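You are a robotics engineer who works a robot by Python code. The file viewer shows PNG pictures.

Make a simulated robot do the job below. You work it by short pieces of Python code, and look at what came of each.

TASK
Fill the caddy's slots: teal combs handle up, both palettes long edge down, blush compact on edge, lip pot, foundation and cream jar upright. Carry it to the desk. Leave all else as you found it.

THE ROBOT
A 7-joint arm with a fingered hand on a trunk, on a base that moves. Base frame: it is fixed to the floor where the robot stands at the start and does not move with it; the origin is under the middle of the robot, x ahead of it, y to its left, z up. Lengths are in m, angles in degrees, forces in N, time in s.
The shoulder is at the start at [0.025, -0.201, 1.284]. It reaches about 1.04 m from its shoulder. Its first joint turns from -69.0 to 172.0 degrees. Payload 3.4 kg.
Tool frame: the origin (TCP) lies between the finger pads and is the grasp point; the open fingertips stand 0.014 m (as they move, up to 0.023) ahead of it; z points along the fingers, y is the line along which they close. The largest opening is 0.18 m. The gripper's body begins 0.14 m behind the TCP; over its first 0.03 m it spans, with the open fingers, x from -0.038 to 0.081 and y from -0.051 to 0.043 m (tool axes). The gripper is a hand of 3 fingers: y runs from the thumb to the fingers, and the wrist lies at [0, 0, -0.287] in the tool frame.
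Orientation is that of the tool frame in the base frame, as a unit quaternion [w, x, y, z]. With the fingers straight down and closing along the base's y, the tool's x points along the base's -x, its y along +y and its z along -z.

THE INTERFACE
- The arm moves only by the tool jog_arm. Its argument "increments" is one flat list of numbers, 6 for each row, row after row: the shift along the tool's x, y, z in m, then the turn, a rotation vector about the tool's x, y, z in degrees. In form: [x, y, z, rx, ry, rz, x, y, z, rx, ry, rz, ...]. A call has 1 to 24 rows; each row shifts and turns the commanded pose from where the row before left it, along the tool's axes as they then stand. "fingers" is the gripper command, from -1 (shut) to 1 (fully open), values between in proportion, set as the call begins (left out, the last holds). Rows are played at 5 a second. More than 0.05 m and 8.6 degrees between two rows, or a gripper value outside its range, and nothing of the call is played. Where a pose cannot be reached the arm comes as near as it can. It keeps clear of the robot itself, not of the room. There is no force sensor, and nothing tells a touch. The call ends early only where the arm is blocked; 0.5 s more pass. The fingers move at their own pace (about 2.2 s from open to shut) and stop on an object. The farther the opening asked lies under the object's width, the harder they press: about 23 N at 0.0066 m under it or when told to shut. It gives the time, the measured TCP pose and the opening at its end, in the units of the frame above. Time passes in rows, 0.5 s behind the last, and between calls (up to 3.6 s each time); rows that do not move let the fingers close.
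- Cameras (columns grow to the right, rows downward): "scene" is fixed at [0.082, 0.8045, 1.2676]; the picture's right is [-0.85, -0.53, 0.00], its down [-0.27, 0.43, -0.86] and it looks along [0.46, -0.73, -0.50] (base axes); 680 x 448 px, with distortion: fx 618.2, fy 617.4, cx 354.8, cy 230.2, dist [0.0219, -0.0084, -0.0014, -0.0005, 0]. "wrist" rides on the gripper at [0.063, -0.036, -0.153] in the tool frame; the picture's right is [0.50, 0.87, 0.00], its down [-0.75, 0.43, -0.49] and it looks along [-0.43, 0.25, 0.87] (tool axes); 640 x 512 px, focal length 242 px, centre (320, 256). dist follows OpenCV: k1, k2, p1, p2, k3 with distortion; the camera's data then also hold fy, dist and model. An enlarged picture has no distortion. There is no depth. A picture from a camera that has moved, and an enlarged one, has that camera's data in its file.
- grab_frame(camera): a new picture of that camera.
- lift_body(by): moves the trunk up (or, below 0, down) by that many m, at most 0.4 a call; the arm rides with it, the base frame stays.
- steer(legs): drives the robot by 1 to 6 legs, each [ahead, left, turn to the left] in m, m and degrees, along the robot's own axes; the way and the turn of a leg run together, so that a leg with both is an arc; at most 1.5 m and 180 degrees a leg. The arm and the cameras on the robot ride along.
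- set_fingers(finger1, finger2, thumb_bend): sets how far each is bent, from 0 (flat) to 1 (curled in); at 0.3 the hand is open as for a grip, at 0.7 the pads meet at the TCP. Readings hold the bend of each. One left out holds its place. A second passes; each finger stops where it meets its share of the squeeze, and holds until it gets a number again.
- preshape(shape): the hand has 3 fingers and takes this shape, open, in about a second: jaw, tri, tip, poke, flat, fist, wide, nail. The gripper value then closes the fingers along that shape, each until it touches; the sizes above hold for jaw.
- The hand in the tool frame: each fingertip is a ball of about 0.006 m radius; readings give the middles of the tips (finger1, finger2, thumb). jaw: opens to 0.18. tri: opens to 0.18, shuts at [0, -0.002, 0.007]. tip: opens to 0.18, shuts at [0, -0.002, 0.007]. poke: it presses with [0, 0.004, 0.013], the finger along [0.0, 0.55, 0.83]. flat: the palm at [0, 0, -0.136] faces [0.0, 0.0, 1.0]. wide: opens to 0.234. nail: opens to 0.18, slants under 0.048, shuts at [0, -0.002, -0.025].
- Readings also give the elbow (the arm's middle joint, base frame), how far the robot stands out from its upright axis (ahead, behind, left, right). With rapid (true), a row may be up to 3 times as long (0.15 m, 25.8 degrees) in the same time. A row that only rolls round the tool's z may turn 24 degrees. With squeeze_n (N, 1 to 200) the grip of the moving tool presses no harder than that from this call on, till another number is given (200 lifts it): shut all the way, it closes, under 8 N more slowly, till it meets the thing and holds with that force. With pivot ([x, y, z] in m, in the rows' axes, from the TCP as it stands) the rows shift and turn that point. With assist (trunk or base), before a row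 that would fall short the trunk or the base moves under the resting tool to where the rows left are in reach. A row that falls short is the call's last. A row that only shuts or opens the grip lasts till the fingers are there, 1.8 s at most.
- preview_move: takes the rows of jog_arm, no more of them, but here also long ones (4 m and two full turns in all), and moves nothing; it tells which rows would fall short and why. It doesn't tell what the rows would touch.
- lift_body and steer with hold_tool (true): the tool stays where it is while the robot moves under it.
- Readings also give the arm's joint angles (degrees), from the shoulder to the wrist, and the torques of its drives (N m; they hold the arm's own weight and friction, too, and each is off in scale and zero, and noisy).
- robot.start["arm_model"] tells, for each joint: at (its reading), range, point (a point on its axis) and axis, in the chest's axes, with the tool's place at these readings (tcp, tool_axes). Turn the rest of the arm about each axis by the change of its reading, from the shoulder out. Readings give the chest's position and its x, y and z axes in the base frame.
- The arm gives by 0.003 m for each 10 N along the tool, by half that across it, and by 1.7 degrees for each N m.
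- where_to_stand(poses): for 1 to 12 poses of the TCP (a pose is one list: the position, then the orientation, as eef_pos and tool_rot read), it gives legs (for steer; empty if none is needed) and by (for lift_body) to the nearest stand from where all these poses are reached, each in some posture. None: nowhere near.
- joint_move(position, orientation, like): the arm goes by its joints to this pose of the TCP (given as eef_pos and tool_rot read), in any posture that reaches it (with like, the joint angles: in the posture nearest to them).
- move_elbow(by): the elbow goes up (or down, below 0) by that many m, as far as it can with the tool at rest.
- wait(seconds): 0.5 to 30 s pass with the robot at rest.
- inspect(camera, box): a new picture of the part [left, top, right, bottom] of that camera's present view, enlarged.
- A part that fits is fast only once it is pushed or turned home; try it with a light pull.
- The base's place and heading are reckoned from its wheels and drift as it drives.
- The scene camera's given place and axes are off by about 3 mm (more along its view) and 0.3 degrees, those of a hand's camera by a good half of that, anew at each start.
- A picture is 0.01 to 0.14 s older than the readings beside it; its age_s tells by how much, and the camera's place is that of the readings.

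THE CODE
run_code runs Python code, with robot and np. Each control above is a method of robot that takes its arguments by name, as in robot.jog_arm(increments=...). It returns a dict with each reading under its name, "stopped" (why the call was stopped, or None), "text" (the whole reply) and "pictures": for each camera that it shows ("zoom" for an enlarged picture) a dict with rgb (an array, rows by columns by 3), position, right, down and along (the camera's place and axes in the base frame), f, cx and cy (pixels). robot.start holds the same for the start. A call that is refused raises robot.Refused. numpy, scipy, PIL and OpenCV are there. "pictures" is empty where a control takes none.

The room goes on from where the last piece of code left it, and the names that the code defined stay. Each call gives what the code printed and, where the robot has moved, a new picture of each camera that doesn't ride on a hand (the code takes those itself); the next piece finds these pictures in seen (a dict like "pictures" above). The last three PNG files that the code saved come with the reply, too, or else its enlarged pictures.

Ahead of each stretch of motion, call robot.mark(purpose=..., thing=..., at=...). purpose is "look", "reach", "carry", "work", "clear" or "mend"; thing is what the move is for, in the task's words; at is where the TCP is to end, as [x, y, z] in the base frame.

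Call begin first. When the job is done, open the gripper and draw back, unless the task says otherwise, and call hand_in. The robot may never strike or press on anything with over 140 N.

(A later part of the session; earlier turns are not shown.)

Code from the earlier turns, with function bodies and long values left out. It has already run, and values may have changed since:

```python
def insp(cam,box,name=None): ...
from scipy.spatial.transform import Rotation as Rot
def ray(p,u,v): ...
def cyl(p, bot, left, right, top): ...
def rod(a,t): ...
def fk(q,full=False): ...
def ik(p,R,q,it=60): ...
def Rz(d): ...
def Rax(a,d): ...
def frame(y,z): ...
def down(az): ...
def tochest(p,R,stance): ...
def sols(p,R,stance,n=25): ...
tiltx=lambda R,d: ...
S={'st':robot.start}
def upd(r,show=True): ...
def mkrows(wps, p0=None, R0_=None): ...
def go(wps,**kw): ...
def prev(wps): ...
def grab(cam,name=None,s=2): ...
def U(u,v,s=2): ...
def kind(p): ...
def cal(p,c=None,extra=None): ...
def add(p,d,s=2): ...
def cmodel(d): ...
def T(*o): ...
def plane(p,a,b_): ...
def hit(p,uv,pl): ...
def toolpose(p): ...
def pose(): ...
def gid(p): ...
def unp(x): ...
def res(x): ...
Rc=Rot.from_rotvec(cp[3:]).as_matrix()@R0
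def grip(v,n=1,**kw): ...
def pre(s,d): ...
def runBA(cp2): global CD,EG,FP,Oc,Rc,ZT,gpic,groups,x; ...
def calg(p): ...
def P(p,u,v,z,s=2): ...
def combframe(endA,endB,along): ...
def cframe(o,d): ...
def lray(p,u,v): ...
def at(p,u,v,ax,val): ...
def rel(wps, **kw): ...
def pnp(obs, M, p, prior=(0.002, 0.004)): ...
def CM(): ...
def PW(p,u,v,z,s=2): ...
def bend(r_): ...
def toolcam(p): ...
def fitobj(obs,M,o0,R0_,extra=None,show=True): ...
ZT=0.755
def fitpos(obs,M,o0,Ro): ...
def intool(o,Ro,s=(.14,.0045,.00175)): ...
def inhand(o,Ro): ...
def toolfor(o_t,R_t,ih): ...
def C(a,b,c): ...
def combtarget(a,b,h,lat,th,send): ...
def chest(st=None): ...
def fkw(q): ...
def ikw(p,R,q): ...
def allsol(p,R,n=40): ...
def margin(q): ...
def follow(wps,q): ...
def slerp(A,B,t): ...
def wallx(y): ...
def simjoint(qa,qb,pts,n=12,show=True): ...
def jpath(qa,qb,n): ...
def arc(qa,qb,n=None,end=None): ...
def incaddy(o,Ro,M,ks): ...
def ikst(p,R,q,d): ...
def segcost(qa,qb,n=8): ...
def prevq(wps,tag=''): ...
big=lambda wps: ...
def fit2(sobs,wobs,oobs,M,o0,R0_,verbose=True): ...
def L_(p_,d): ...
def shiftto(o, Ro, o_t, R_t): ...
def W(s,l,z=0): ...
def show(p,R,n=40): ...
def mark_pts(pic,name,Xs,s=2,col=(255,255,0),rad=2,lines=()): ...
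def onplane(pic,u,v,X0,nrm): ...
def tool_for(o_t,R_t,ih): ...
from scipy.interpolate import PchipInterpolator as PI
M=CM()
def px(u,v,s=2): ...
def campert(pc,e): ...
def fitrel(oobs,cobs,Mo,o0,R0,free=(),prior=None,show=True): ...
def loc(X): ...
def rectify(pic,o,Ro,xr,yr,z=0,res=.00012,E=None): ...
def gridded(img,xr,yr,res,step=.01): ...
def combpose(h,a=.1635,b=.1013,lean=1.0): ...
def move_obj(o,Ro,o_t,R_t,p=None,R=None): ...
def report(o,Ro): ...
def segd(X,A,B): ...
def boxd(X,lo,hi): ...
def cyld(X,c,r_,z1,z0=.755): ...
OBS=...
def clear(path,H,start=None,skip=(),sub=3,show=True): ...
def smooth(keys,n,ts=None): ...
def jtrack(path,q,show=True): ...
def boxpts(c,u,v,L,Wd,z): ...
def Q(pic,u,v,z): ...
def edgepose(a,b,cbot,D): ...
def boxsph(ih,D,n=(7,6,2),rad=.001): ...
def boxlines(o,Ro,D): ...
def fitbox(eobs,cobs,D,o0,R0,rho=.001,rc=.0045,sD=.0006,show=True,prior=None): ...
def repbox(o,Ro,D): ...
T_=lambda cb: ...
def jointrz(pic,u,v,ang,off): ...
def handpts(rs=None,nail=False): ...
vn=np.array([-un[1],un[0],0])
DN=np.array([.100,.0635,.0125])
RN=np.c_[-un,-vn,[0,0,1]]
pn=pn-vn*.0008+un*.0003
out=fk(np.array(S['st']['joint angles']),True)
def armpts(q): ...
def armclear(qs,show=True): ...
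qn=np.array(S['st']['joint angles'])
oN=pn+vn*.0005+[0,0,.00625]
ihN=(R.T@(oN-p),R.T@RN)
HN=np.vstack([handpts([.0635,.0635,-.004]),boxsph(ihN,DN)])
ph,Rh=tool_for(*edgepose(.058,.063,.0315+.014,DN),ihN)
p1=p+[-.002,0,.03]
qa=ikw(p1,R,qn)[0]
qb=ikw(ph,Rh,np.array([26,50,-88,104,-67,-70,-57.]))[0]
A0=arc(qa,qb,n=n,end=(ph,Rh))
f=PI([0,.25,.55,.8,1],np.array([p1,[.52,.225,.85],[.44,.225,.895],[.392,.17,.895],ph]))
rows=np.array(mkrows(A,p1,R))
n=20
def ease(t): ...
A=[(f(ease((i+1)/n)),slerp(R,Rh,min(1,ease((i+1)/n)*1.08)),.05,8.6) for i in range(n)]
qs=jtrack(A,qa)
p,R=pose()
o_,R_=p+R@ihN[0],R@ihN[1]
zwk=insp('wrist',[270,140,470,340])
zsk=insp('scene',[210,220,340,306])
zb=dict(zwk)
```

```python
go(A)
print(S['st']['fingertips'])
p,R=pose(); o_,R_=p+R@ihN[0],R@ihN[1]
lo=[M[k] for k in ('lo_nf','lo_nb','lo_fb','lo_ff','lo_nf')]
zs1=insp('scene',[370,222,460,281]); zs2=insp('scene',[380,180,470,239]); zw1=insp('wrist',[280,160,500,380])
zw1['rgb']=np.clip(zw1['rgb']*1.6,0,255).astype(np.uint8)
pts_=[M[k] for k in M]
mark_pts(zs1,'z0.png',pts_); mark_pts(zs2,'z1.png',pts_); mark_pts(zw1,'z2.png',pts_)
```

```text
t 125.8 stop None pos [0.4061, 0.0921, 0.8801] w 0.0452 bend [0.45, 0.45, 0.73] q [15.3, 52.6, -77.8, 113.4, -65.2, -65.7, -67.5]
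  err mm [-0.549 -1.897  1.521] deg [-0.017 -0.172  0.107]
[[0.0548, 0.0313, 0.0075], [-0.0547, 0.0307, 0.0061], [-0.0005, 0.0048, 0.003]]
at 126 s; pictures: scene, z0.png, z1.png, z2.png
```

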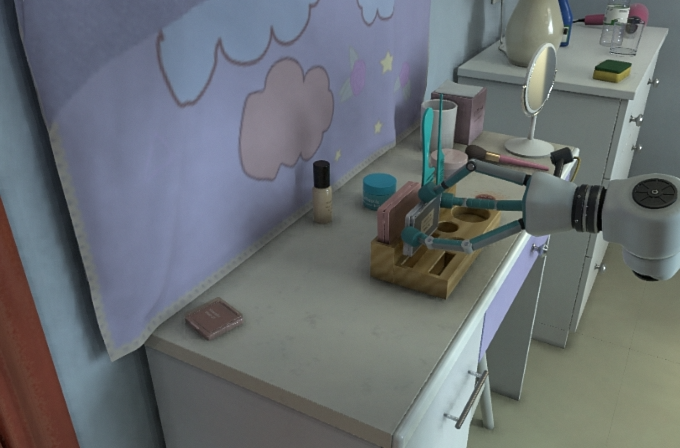

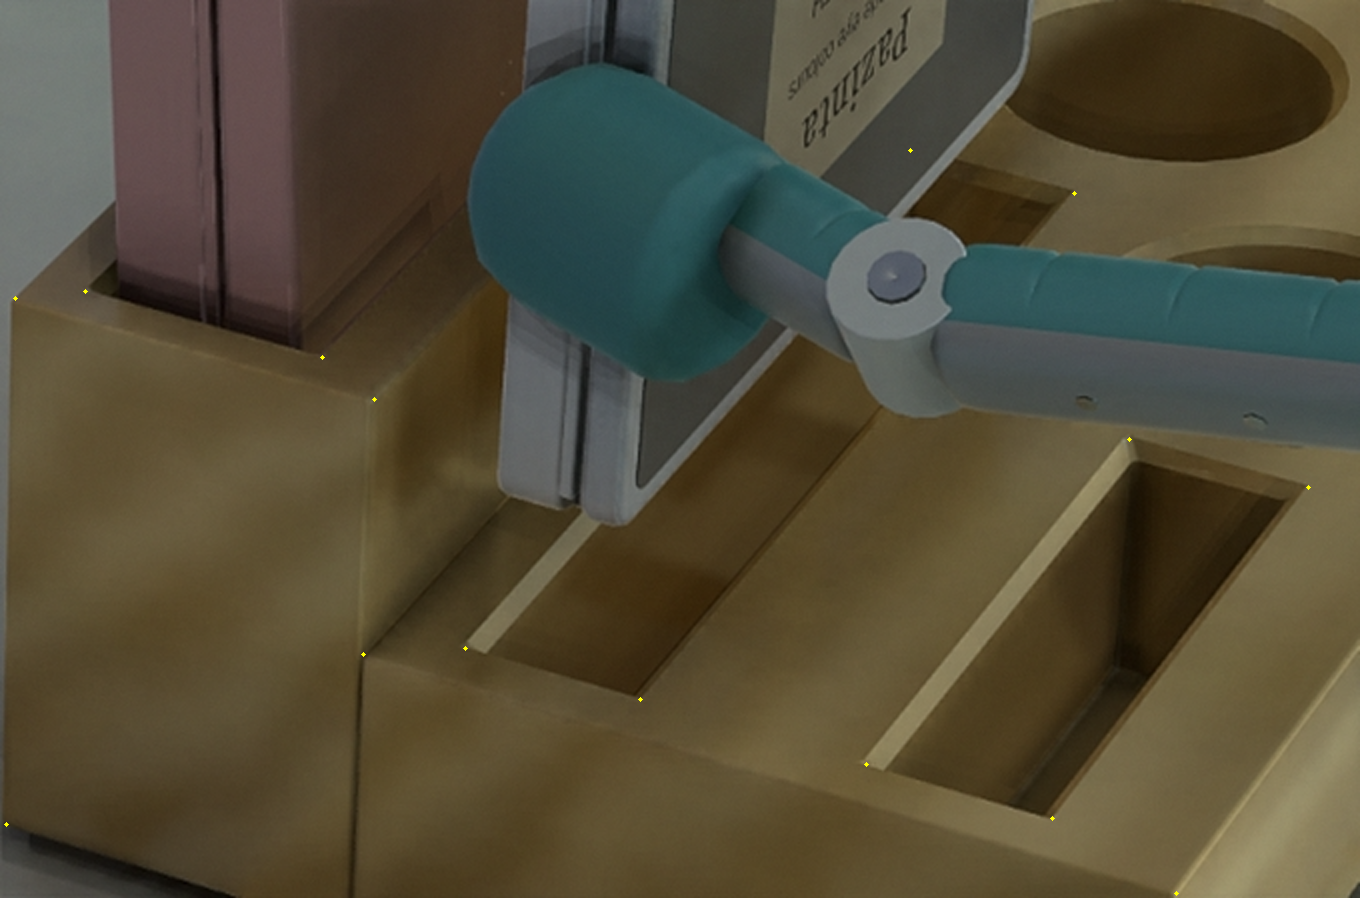

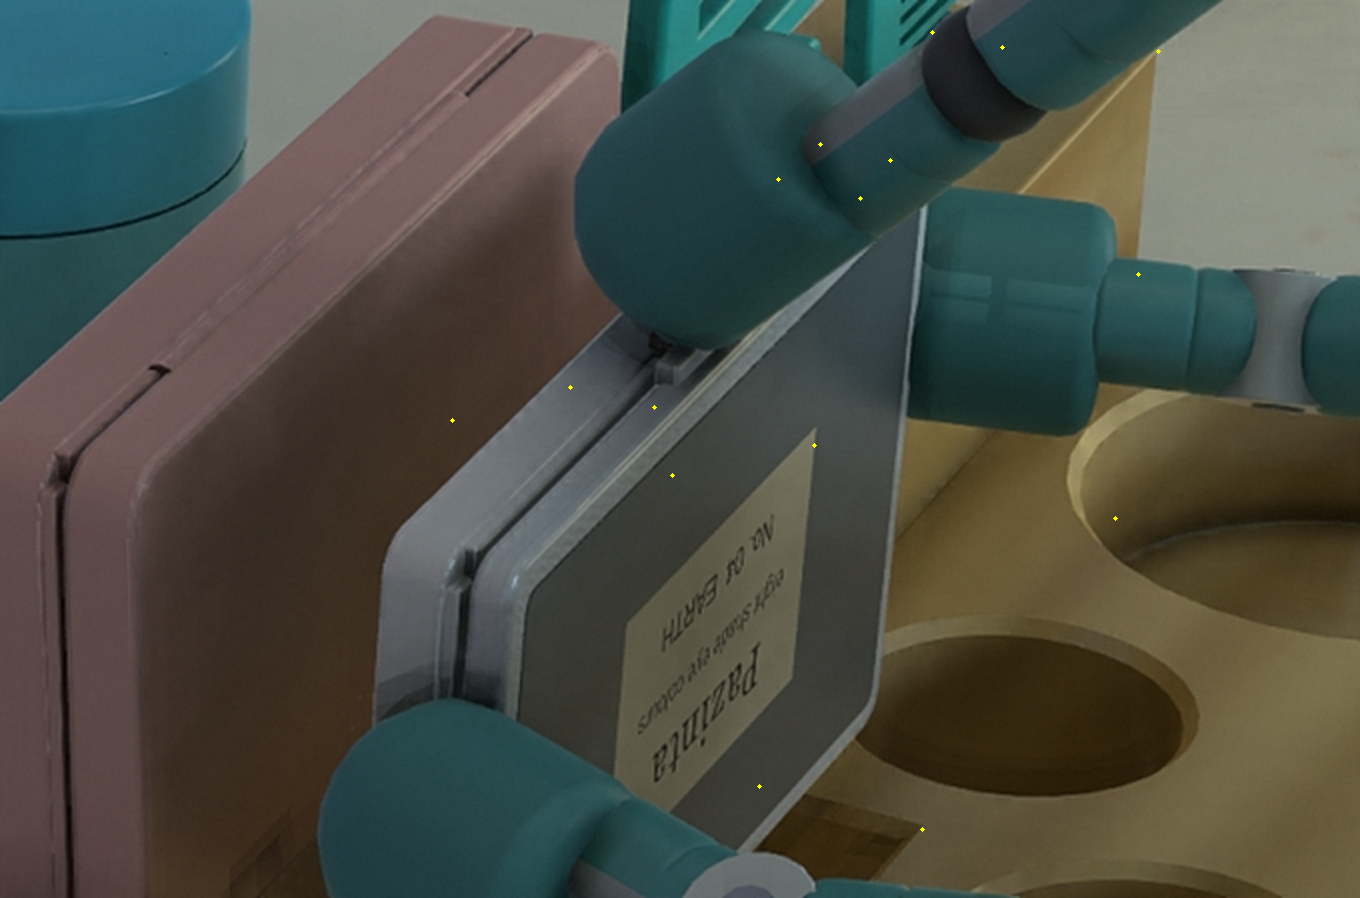

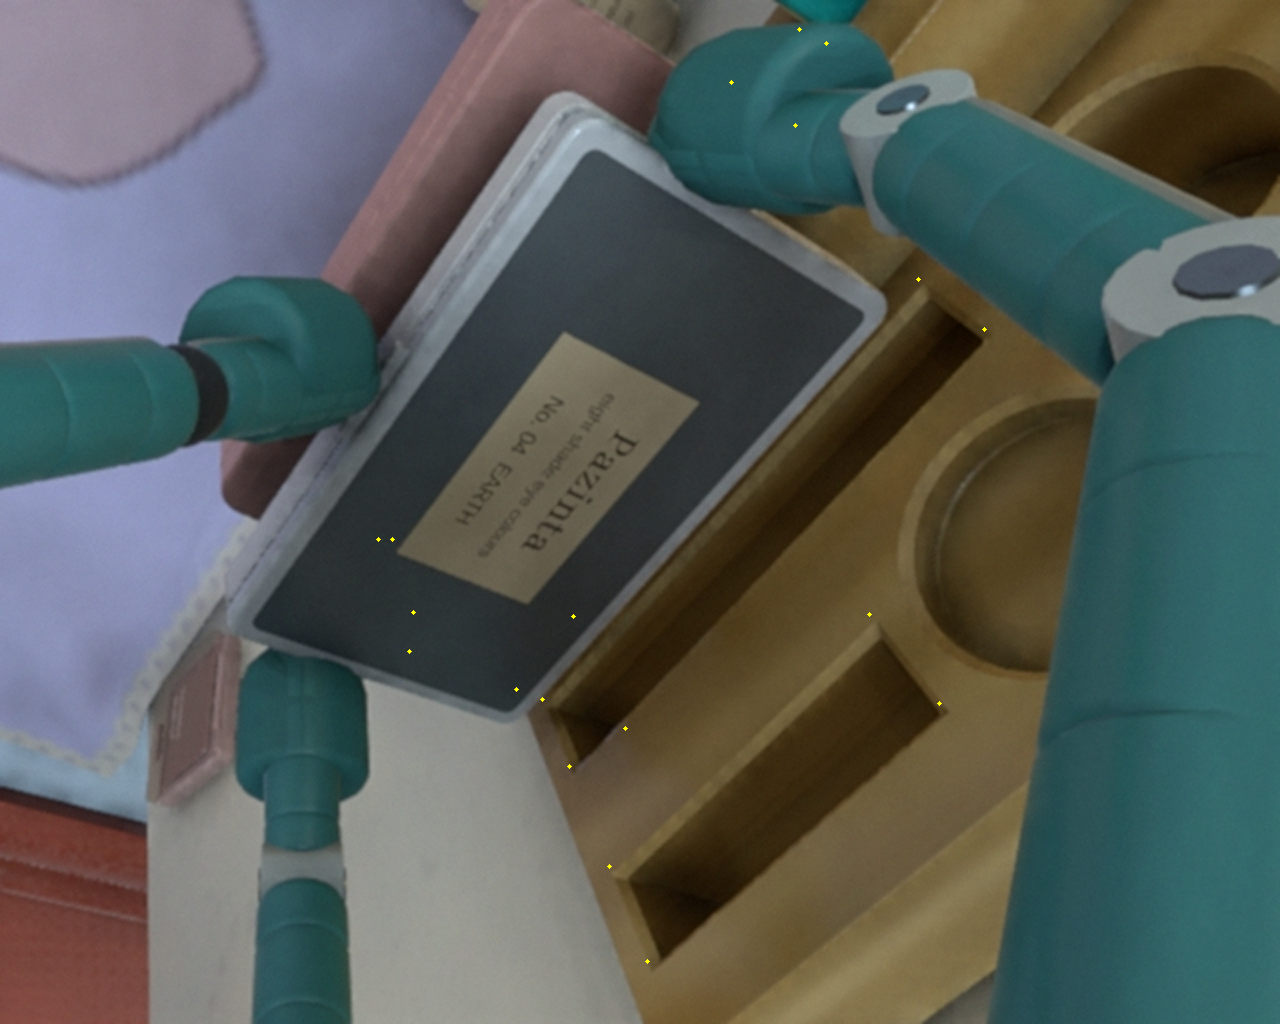

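```python
eob=[(zs1,[('x-z-','s',[(527,20),(499,470)]),('x-z+','r',[(660,30),(628,480)]),('y-z+','s',[(650,500),(790,342),(1000,108)]),('x+z+','s',[(1031,30)]),('x-y-','s',[(520,502),(610,524)])]),
     (zs2,[('x-z-','s',[(382,600),(374,700)]),('y+z-','s',[(420,512),(615,318)]),('y+z+','r',[(540,551),(720,366)]),('x+z+','s',[(923,230),(879,680)])]),
     (zw1,[('y-z+','s',[(872,335),(530,708)]),('x-z+','s',[(370,681),(495,720)]),('y+z-','s',[(535,108),(420,282),(255,528)]),('x+z+','r',[(830,262)])])]
cob=[(zw1,{'lo_fb':(925,286),'lo_ff':(991,337),'lo_nb':(545,705),'lo_nf':(574,772),'sh_fb':(875,622),'sh_ff':(947,712),'sh_nb':(613,874),'sh_nf':(652,970)}),
     (zs1,{'nb2':(13,299),'nm2':(372,400),'nm1':(361,656),'lo_nb':(464,648),'lo_nf':(639,700),'lo_ff':(1075,193),'sh_nb':(865,764),'sh_nf':(1052,819),'sh_fb':(1128,438),'sh_ff':(1308,486)})]
oF,RF,DF,E=fitbox(eob,cob,DN,o_,R_,rc=.0035)
repbox(oF,RF,DF); repbox(o_,R_,DN)
def triE(E,*obs):
    A_=np.zeros((3,3)); b_=np.zeros(3)
    for pic,u,v in obs:
        pc=campert(cal(pic),E[kind(pic)]); d=np.array(ray(pc,*px(u,v))); d=d if d.ndim==1 else d[1]; d=d/np.linalg.norm(d)
        Pm=np.eye(3)-np.outer(d,d); A_+=Pm; b_+=Pm@pc['position']
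    return np.linalg.solve(A_,b_)
for a_,b_ in (((816,426),(564,332)),((793,679),(699,403)),((626,627),(396,552))):
    print(loc(triE(E,(zs2,*a_),(zw1,*b_)))*1000)
```

```text
s x-z- s [np.float64(0.16), np.float64(-0.07)]
s x-z+ r [np.float64(0.29), np.float64(0.49)]
s y-z+ s [np.float64(-0.19), np.float64(-0.17), np.float64(0.06)]
s x+z+ s [np.float64(-0.07)]
s x-y- s [np.float64(0.31), np.float64(-0.12)]
s x-z- s [np.float64(-0.02), np.float64(0.09)]
s y+z- s [np.float64(-0.11), np.float64(-0.05)]
s y+z+ r [np.float64(0.08), np.float64(0.01)]
s x+z+ s [np.float64(-0.06), np.float64(-0.01)]
w y-z+ s [np.float64(0.43), np.float64(-0.26)]
w x-z+ s [np.float64(0.31), np.float64(-0.1)]
w y+z- s [np.float64(0.25), np.float64(0.02), np.float64(-0.02)]
w x+z+ r [np.float64(0.76)]
w lo_fb [ 0.02 -0.14]
w lo_ff [ 0.13 -0.19]
w lo_nb [ 0.1  -0.05]
w lo_nf [-0.28  0.23]
w sh_fb [0.14 0.06]
w sh_ff [-0.08  0.01]
w sh_nb [ 0.01 -0.08]
w sh_nf [-0.09  0.05]
s nb2 [0.06 0.02]
s nm2 [ 0.04 -0.03]
s nm1 [ 0.14 -0.09]
s lo_nb [0.01 0.06]
s lo_nf [-0.01 -0.04]
s lo_ff [-0.24  0.  ]
s sh_nb [-0.01  0.04]
s sh_nf [-0.07 -0.03]
s sh_fb [0.04 0.07]
s sh_ff [-0.12  0.11]
D [100.914  64.002  13.019] sd pos [0.201 0.274 0.228] sd rot [0.239 0.26  0.179]
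bottom near [ 8.2 65.9 46.3]
bottom far [109.1  66.1  45.9]
top near [  8.4  64.8 110.3]
top far [109.3  65.  109.9]
rot off (a,b,c) deg [1.013 0.215 0.126]
bottom near [ 9.9 62.5 47. ]
bottom far [109.9  62.7  47.1]
top near [  9.9  62.3 110.5]
top far [109.9  62.5 110.6]
rot off (a,b,c) deg [ 0.171 -0.027  0.107]
[81.962 58.4   91.636]
[81.692 58.779 63.652]
[35.859 58.35  91.893]
at 126 s; pictures: none, as the robot has not moved
```

```python
p,R=pose()
oF2=oF-Rc[:,1]*.0002
ihN3=(R.T@(oF2-p),R.T@RF)
T_=lambda cb:tool_for(*edgepose(.0594,.06455,cb,DF),ihN3)
path=[(*T_(.0315+.005),.005,2),(*T_(.0315-.007),.006,2),(*T_(.012),.007,2),(*T_(.0065),.004,2)]
res=clear(path,handpts([.0635,.0635,-.004]))
if res['front'][0]>.001:
    go(path)
    print(S['st']['fingertips'])
    p,R=pose(); o_,R_=p+R@ihN3[0],R@ihN3[1]
    zsk=insp('scene',[365,195,485,290]); zwk=insp('wrist',[280,140,560,400])
    mark_pts(zsk,'z0.png',[],lines=boxlines(o_,R_,DF)[:1]+[lo]); mark_pts(zwk,'z1.png',[],lines=boxlines(o_,R_,DF)[:1]+[lo])
```

```text
{'front': (11, 3, 11), 'back': (14, 2, 17), 'wide': (36, 0, 17), 'table': (44, 3, 29), 'pink': (19, 0, 53)}
t 127.9 stop None pos [0.4038, 0.0911, 0.8388] w 0.0452 bend [0.45, 0.45, 0.73] q [14.4, 50.5, -78.2, 107.4, -67.3, -64.4, -64.0]
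  err mm [-2.087  0.256 -0.587] deg [-0.288  0.165 -0.05 ]
[[0.0548, 0.0313, 0.0075], [-0.0547, 0.0307, 0.0061], [-0.0005, 0.0048, 0.003]]
at 128 s; pictures: scene, z0.png, z1.png
```

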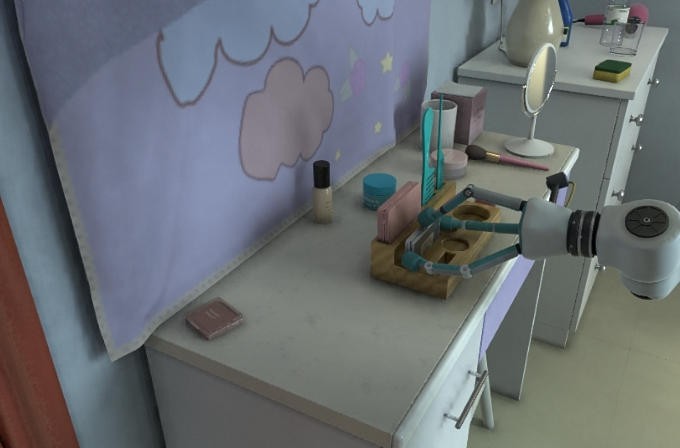

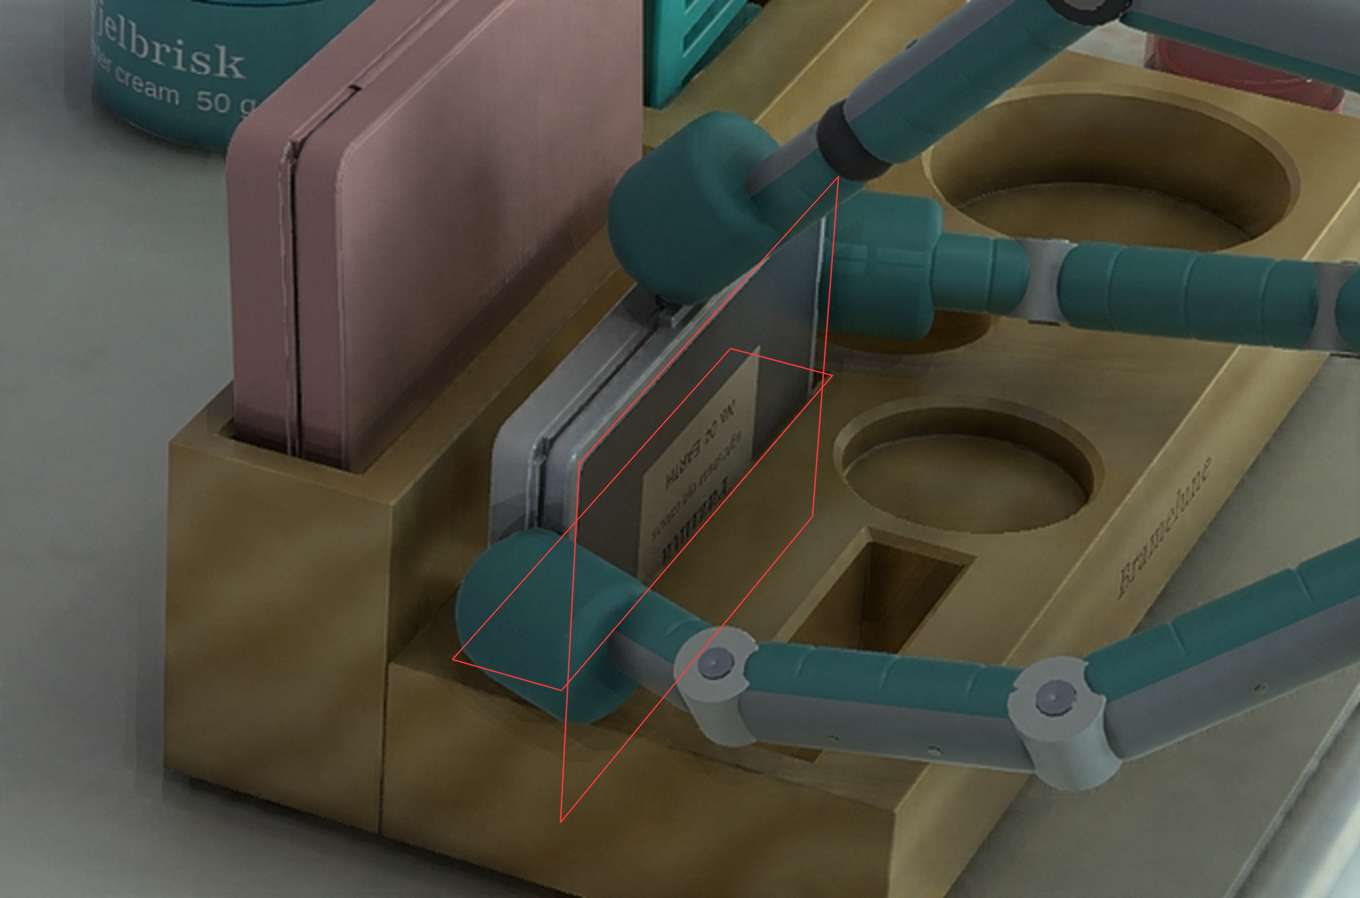

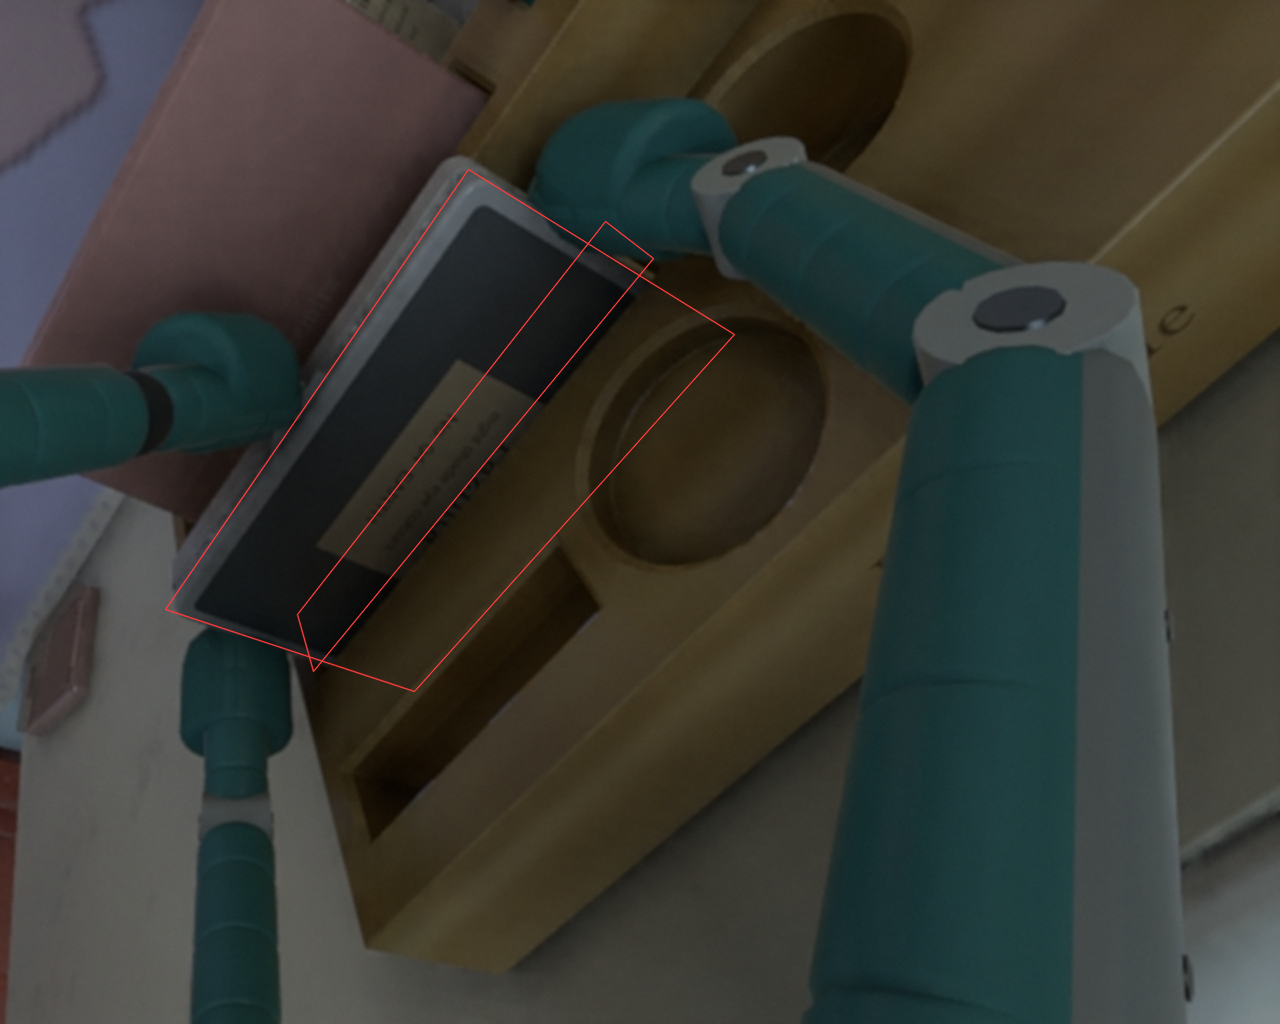

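```python
p,R=pose(); pw1=p-.045*R[:,2]+[0,0,.004]
robot.mark(purpose='clear',thing='navy palette',at=[float(x) for x in pw1])
upd(robot.set_fingers(finger1=.425,finger2=.425,thumb_bend=.70)); print(S['st']['fingertips'])
zsk=insp('scene',[365,195,485,290],'z0.png'); zsb=insp('scene',[175,290,255,345])
OBS['navy']=lambda X:boxd(X,[.008,.057,.03],[.111,.072,.069])
pb=np.array([.579,.355,ZT]); azb=-11.5
ub=np.array([np.cos(np.radians(azb)),np.sin(np.radians(azb)),0]); vb=np.array([-ub[1],ub[0],0])
DB=np.array([.055,.0575,.013]); RB=np.c_[vb,-ub,[0,0,1]]; oB=pb+[0,0,.0065]
mark_pts(zsb,'z1.png',[],lines=boxlines(oB,RB,DB))
Rb=down(azb)@Rot.from_rotvec([np.radians(-4),0,0]).as_matrix(); print(Rb, RB)
pbg=pb-ub*(.02875+.0055+.0035-.006); pbg[2]=.80
ss=show(pbg-[0,0,.03],Rb)
```

```text
t 129.1 stop None pos [0.4029, 0.0917, 0.8386] w 0.0579 bend [0.42, 0.42, 0.7] q [14.4, 50.3, -78.2, 107.3, -67.3, -64.5, -64.1]
[[0.0598, 0.0351, 0.0073], [-0.0597, 0.034, 0.0075], [0.0005, -0.006, 0.0078]]
[[ 0.199  0.978  0.068]
 [ 0.98  -0.199 -0.014]
 [ 0.     0.07  -0.998]] [[ 0.199 -0.98   0.   ]
 [ 0.98   0.199  0.   ]
 [ 0.    -0.     1.   ]]
[  80.   -7. -115.   54.   91.  -64.   76.] 16
[  74.   -9.  -98.   26.  -97.   70. -130.] 14
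[  62.  -10.  -53.   31. -142.   81. -135.] 13
[  77.  -10. -114.   26.  -80.   66. -130.] 13
[ 56. -11. -63.  48.  39. -87.  63.] 12
[ 56. -11. -61.  48.  37. -87.  62.] 12
[  86.  -11. -129.   53.  106.  -56.   74.] 12
[  83.  -13. -141.   29.  -51.   59. -133.] 6
[  91.  -19. -146.   50.  129.  -49.   68.] 1
[  49.  -23.   -0.   43.  163.   90. -152.] 0
[  49.  -23.    1.   43.  162.   90. -152.] 0
[  49.  -23.    1.   43.  162.   90. -152.] 0
at 129 s; pictures: scene, z0.png, z1.png
```

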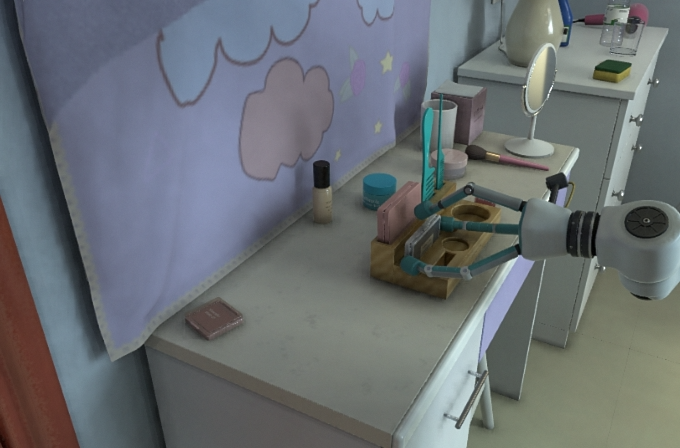

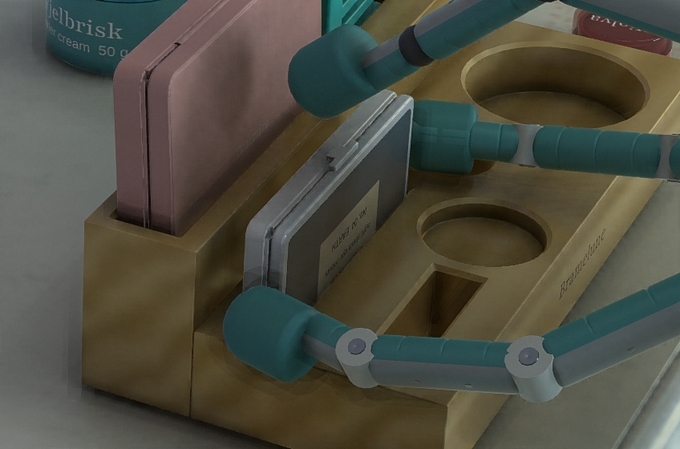

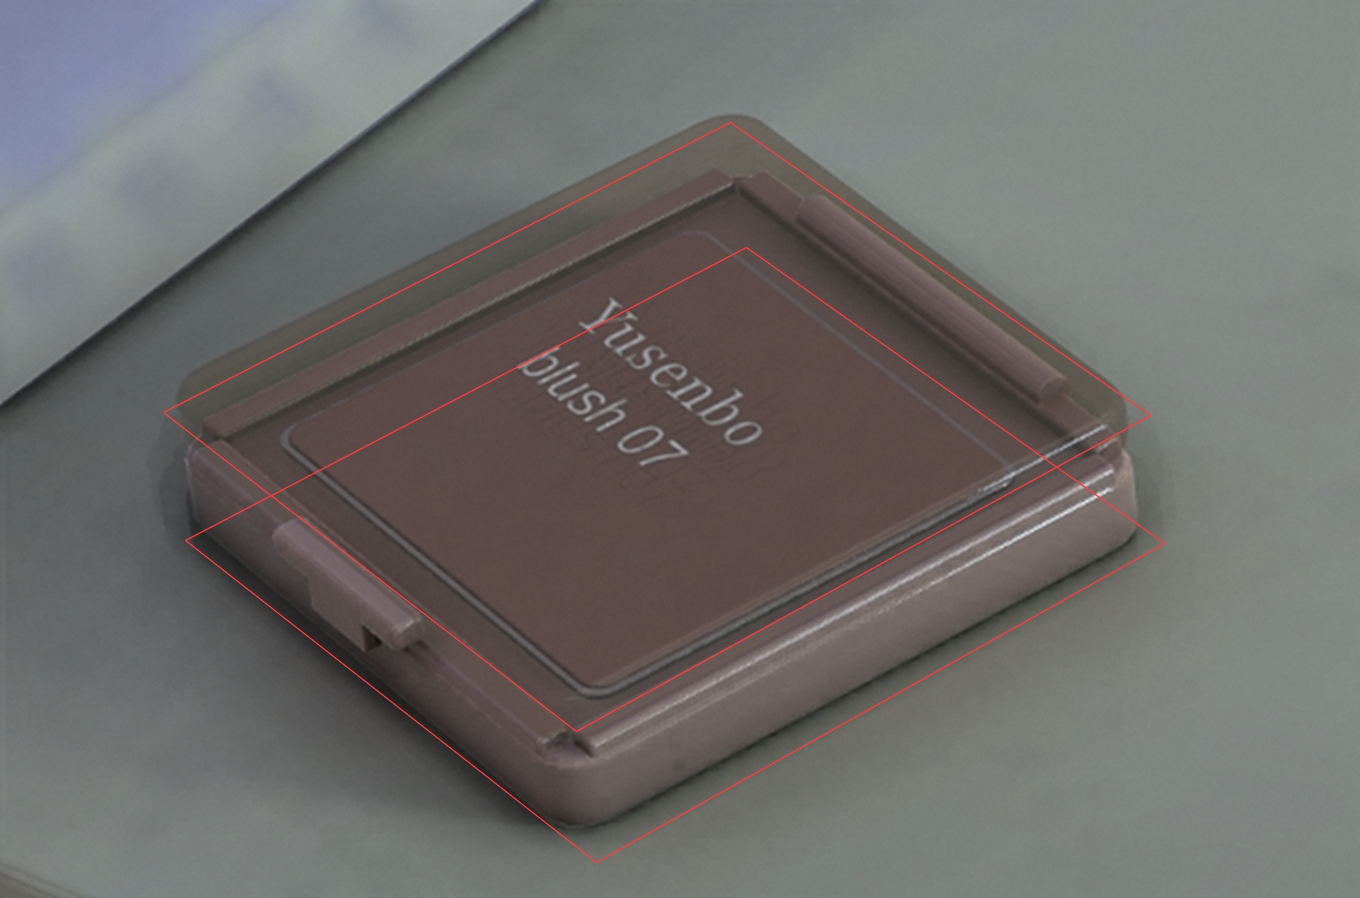

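```python
pb=pb+ub*.002; oB=pb+[0,0,.0065]
pbg=pb-ub*(.02875+.0055+.0035-.006); pbg[2]=.80
qn=np.array(S['st']['joint angles']); qa=ikw(pw1,R,qn)[0]
Hb=handpts([.06,.06,.006])
def rotpath(Ra,Rb_,t,sgn=1):
    """swing of the tool's z plus a roll about it, both in proportion"""
    za,zb_=Ra[:,2],Rb_[:,2]; ax_=np.cross(za,zb_); ang=np.arctan2(np.linalg.norm(ax_),za@zb_); ax_=ax_/np.linalg.norm(ax_)
    Rs=Rot.from_rotvec(ax_*ang).as_matrix()@Ra
    Mz=Rs.T@Rb_; roll=np.arctan2(Mz[1,0],Mz[0,0])
    if sgn*roll<0 and abs(roll)>np.radians(120): roll+=sgn*2*np.pi
    return Rot.from_rotvec(ax_*ang*t).as_matrix()@Ra@Rot.from_rotvec([0,0,roll*t]).as_matrix()
f=PI([0,.2,.5,.8,1],np.array([pw1,[.355,.15,.89],[.425,.25,.895],[.51,.335,.845],pbg]))
n=24
for mode in ('arc','rp'):
    if mode=='arc':
        qb=ikw(pbg,Rb,np.array([56,-11,-63,48,39,-87,63.]))[0]; A0=arc(qa,qb,n=23,end=(pbg,Rb)); Rs_=[w[1] for w in A0]
    else: Rs_=[rotpath(R,Rb,(i+1)/n,1) for i in range(n)]
    A=[(f((i+1)/len(Rs_)),Rr,.05,8.6) for i,Rr in enumerate(Rs_)]
    qs=jtrack(A,qa); clear(A,Hb,start=(pw1,R)); armclear(qs); print(len(mkrows(A,pw1,R)))
```

```text
[0.356 0.101 0.863] [ 10.  51. -79. 115. -67. -71. -66.] 0 dq 3
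[0.356 0.114 0.873] [  9.  46. -77. 117. -64. -75. -66.] 0 dq 5
[0.355 0.128 0.882] [  8.  41. -76. 118. -62. -80. -65.] 0 dq 5
[0.355 0.142 0.888] [  7.  35. -74. 119. -60. -84. -63.] 0 dq 5
[0.355 0.156 0.891] [  6.  30. -72. 118. -59. -87. -60.] 0 dq 6
[0.36  0.17  0.892] [  6.  24. -70. 117. -58. -90. -56.] 0 dq 6
[0.368 0.185 0.893] [  6.  18. -68. 114. -57. -92. -53.] 0 dq 6
[0.38  0.2   0.894] [  7.  12. -65. 112. -55. -94. -49.] 0 dq 6
[0.393 0.215 0.894] [  8.   7. -62. 109. -54. -95. -44.] 0 dq 6
[0.406 0.229 0.895] [  9.   1. -59. 105. -52. -96. -39.] 0 dq 5
[0.419 0.243 0.895] [ 10.  -4. -56. 102. -51. -97. -34.] 0 dq 5
[0.431 0.257 0.895] [ 12.  -9. -53.  98. -50. -98. -29.] 0 dq 5
[0.443 0.271 0.891] [ 13. -13. -50.  94. -49. -98. -23.] 0 dq 6
[0.456 0.285 0.885] [ 15. -18. -46.  89. -47. -98. -17.] 0 dq 6
[0.469 0.298 0.877] [ 17. -22. -42.  85. -46. -98. -10.] 0 dq 7
[0.482 0.311 0.868] [ 21. -23. -40.  80. -40. -99.  -1.] 0 dq 9
[0.494 0.322 0.858] [  26.  -23.  -40.   76.  -33. -100.    8.] 0 dq 10
[0.506 0.332 0.848] [  30.  -23.  -38.   72.  -26. -101.   17.] 0 dq 9
[0.516 0.339 0.84 ] [  34.  -23.  -37.   68.  -19. -101.   25.] 0 dq 8
[0.525 0.346 0.831] [  38.  -23.  -34.   63.  -13. -100.   32.] 0 dq 7
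[0.534 0.352 0.821] [ 42. -23. -32.  58.  -6. -99.  39.] 0 dq 7
[0.542 0.357 0.811] [ 46. -23. -30.  51.   0. -97.  45.] 0 dq 7
[0.55  0.361 0.8  ] [ 50. -23. -29.  44.   5. -94.  48.] 0 dq 7
{'front': (28, 0, 16), 'wall': (28, 22, 11), 'table': (31, 22, 53), 'blush': (18, 22, 53), 'navy': (36, 0, 35)}
arm {'wall': (48, 22, 11)}
44
[0.356 0.1   0.862] [ 10.  53. -78. 117. -65. -68. -63.] 0 dq 5
[0.356 0.113 0.873] [ 10.  51. -77. 121. -59. -69. -62.] 0 dq 5
[0.355 0.126 0.881] [  9.  49. -76. 125. -54. -71. -61.] 0 dq 5
[0.355 0.139 0.888] [  9.  47. -74. 128. -49. -73. -60.] 0 dq 5
[0.355 0.153 0.89 ] [  9.  43. -72. 130. -44. -75. -58.] 0 dq 5
[0.358 0.166 0.892] [  9.  39. -70. 131. -39. -78. -55.] 0 dq 5
[0.366 0.181 0.893] [  9.  35. -68. 131. -34. -81. -53.] 0 dq 5
[0.376 0.195 0.893] [ 10.  30. -65. 131. -29. -84. -50.] 0 dq 5
[0.388 0.209 0.894] [ 11.  25. -62. 129. -25. -87. -48.] 0 dq 5
[0.401 0.223 0.895] [ 12.  19. -58. 127. -21. -90. -44.] 0 dq 5
[0.413 0.237 0.895] [ 13.  14. -55. 124. -18. -93. -41.] 0 dq 5
[0.425 0.25  0.895] [ 15.   9. -52. 121. -16. -95. -37.] 0 dq 5
[0.436 0.263 0.893] [ 16.   3. -49. 117. -15. -98. -33.] 0 dq 5
[0.448 0.276 0.889] [ 17.  -2. -46. 113. -15. -99. -28.] 0 dq 5
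[0.461 0.29  0.882] [  19.   -6.  -43.  108.  -14. -100.  -23.] 0 dq 5
[0.473 0.302 0.874] [  20.  -10.  -40.  102.  -14. -100.  -17.] 0 dq 6
[0.486 0.314 0.865] [  22.  -14.  -37.   95.  -14. -100.  -11.] 0 dq 6
[0.497 0.325 0.855] [ 25. -18. -34.  89. -15. -99.  -5.] 0 dq 6
[0.508 0.334 0.847] [ 27. -21. -30.  82. -15. -99.   2.] 0 dq 7
[0.518 0.341 0.838] [ 31. -23. -27.  76. -14. -99.  10.] 0 dq 8
[0.526 0.347 0.829] [ 35. -23. -27.  69. -10. -99.  20.] 0 dq 10
[0.535 0.353 0.82 ] [ 39. -23. -27.  62.  -6. -98.  29.] 0 dq 10
[0.543 0.357 0.81 ] [ 44. -23. -27.  54.  -1. -96.  39.] 0 dq 9
[0.55  0.361 0.8  ] [ 50. -23. -29.  44.   5. -94.  48.] 0 dq 10
{'front': (26, 0, 17), 'wall': (28, 23, 11), 'table': (31, 23, 53), 'blush': (18, 23, 53), 'navy': (37, 0, 35)}
arm {'wall': (48, 23, 11)}
48
at 129 s; pictures: none, as the robot has not moved
```

```python
n=22
A=[(f((i+1)/n),rotpath(R,Rb,(i+1)/n,1),.05,12) for i in range(n)]
rows=np.array(mkrows(A,pw1,R)); print(len(rows),np.linalg.norm(rows[:,3:],axis=1).max())
prevq([(pw1,R,.05,8)]+A)
prevq([(pw1,R,.05,8)]+A+[(pbg-[0,0,.032],Rb,.05,8)])
```

```text
22 9.504854158881672
 23 rows: every row is in reach
 24 rows: every row is in reach
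at 129 s; pictures: scene
```

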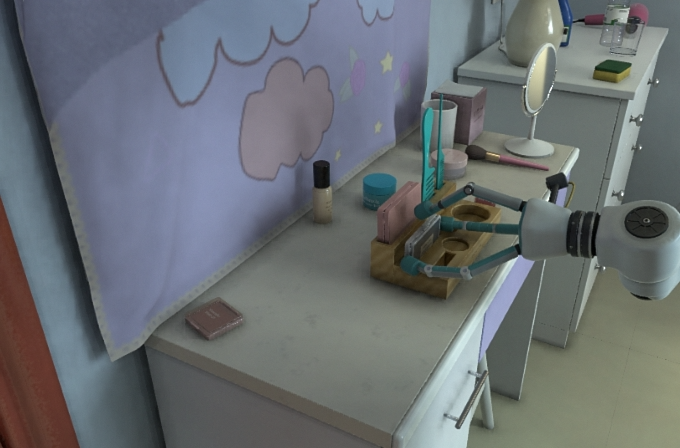

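```python
go([(pw1,R,.025,8)])
robot.mark(purpose='reach',thing='blush compact',at=[float(pbg[0]),float(pbg[1]),.769])
upd(robot.set_fingers(finger1=.525,finger2=.525))
go(A,rapid=True); print(S['st']['fingertips'])
pw=grab('wrist','w0.png')
zwk=insp('wrist',[280,180,420,300]); zsb=insp('scene',[175,290,255,345])
zwk['rgb']=np.clip(zwk['rgb']*1.6,0,255).astype(np.uint8)
mark_pts(zwk,'z0.png',[],lines=boxlines(oB,RB,DB)); mark_pts(zsb,'z1.png',[],lines=boxlines(oB,RB,DB))
```

```text
t 130.1 stop None pos [0.3583, 0.0885, 0.8499] w 0.0583 bend [0.42, 0.42, 0.7] q [11.1, 52.9, -80.2, 112.8, -69.5, -69.1, -65.2]
  err mm [1.026 1.123 0.225] deg [ 0.112  0.094 -0.367]
t 131.0 stop None pos [0.3581, 0.0883, 0.8499] w 0.0353 bend [0.52, 0.52, 0.7] q [11.0, 52.9, -80.2, 112.8, -69.6, -69.2, -65.2]
t 136.1 stop None pos [0.5477, 0.3624, 0.8014] w 0.0358 bend [0.52, 0.52, 0.7] q [50.3, -16.0, -42.7, 52.1, 19.4, -96.1, 54.9]
  err mm [-0.734 -0.238  2.972] deg [ 0.142 -0.071  0.182]
[[0.0403, 0.024, 0.0061], [-0.0414, 0.0237, 0.0066], [0.0004, -0.0066, 0.0082]]
at 136 s; pictures: scene, w0.png, z0.png, z1.png
```

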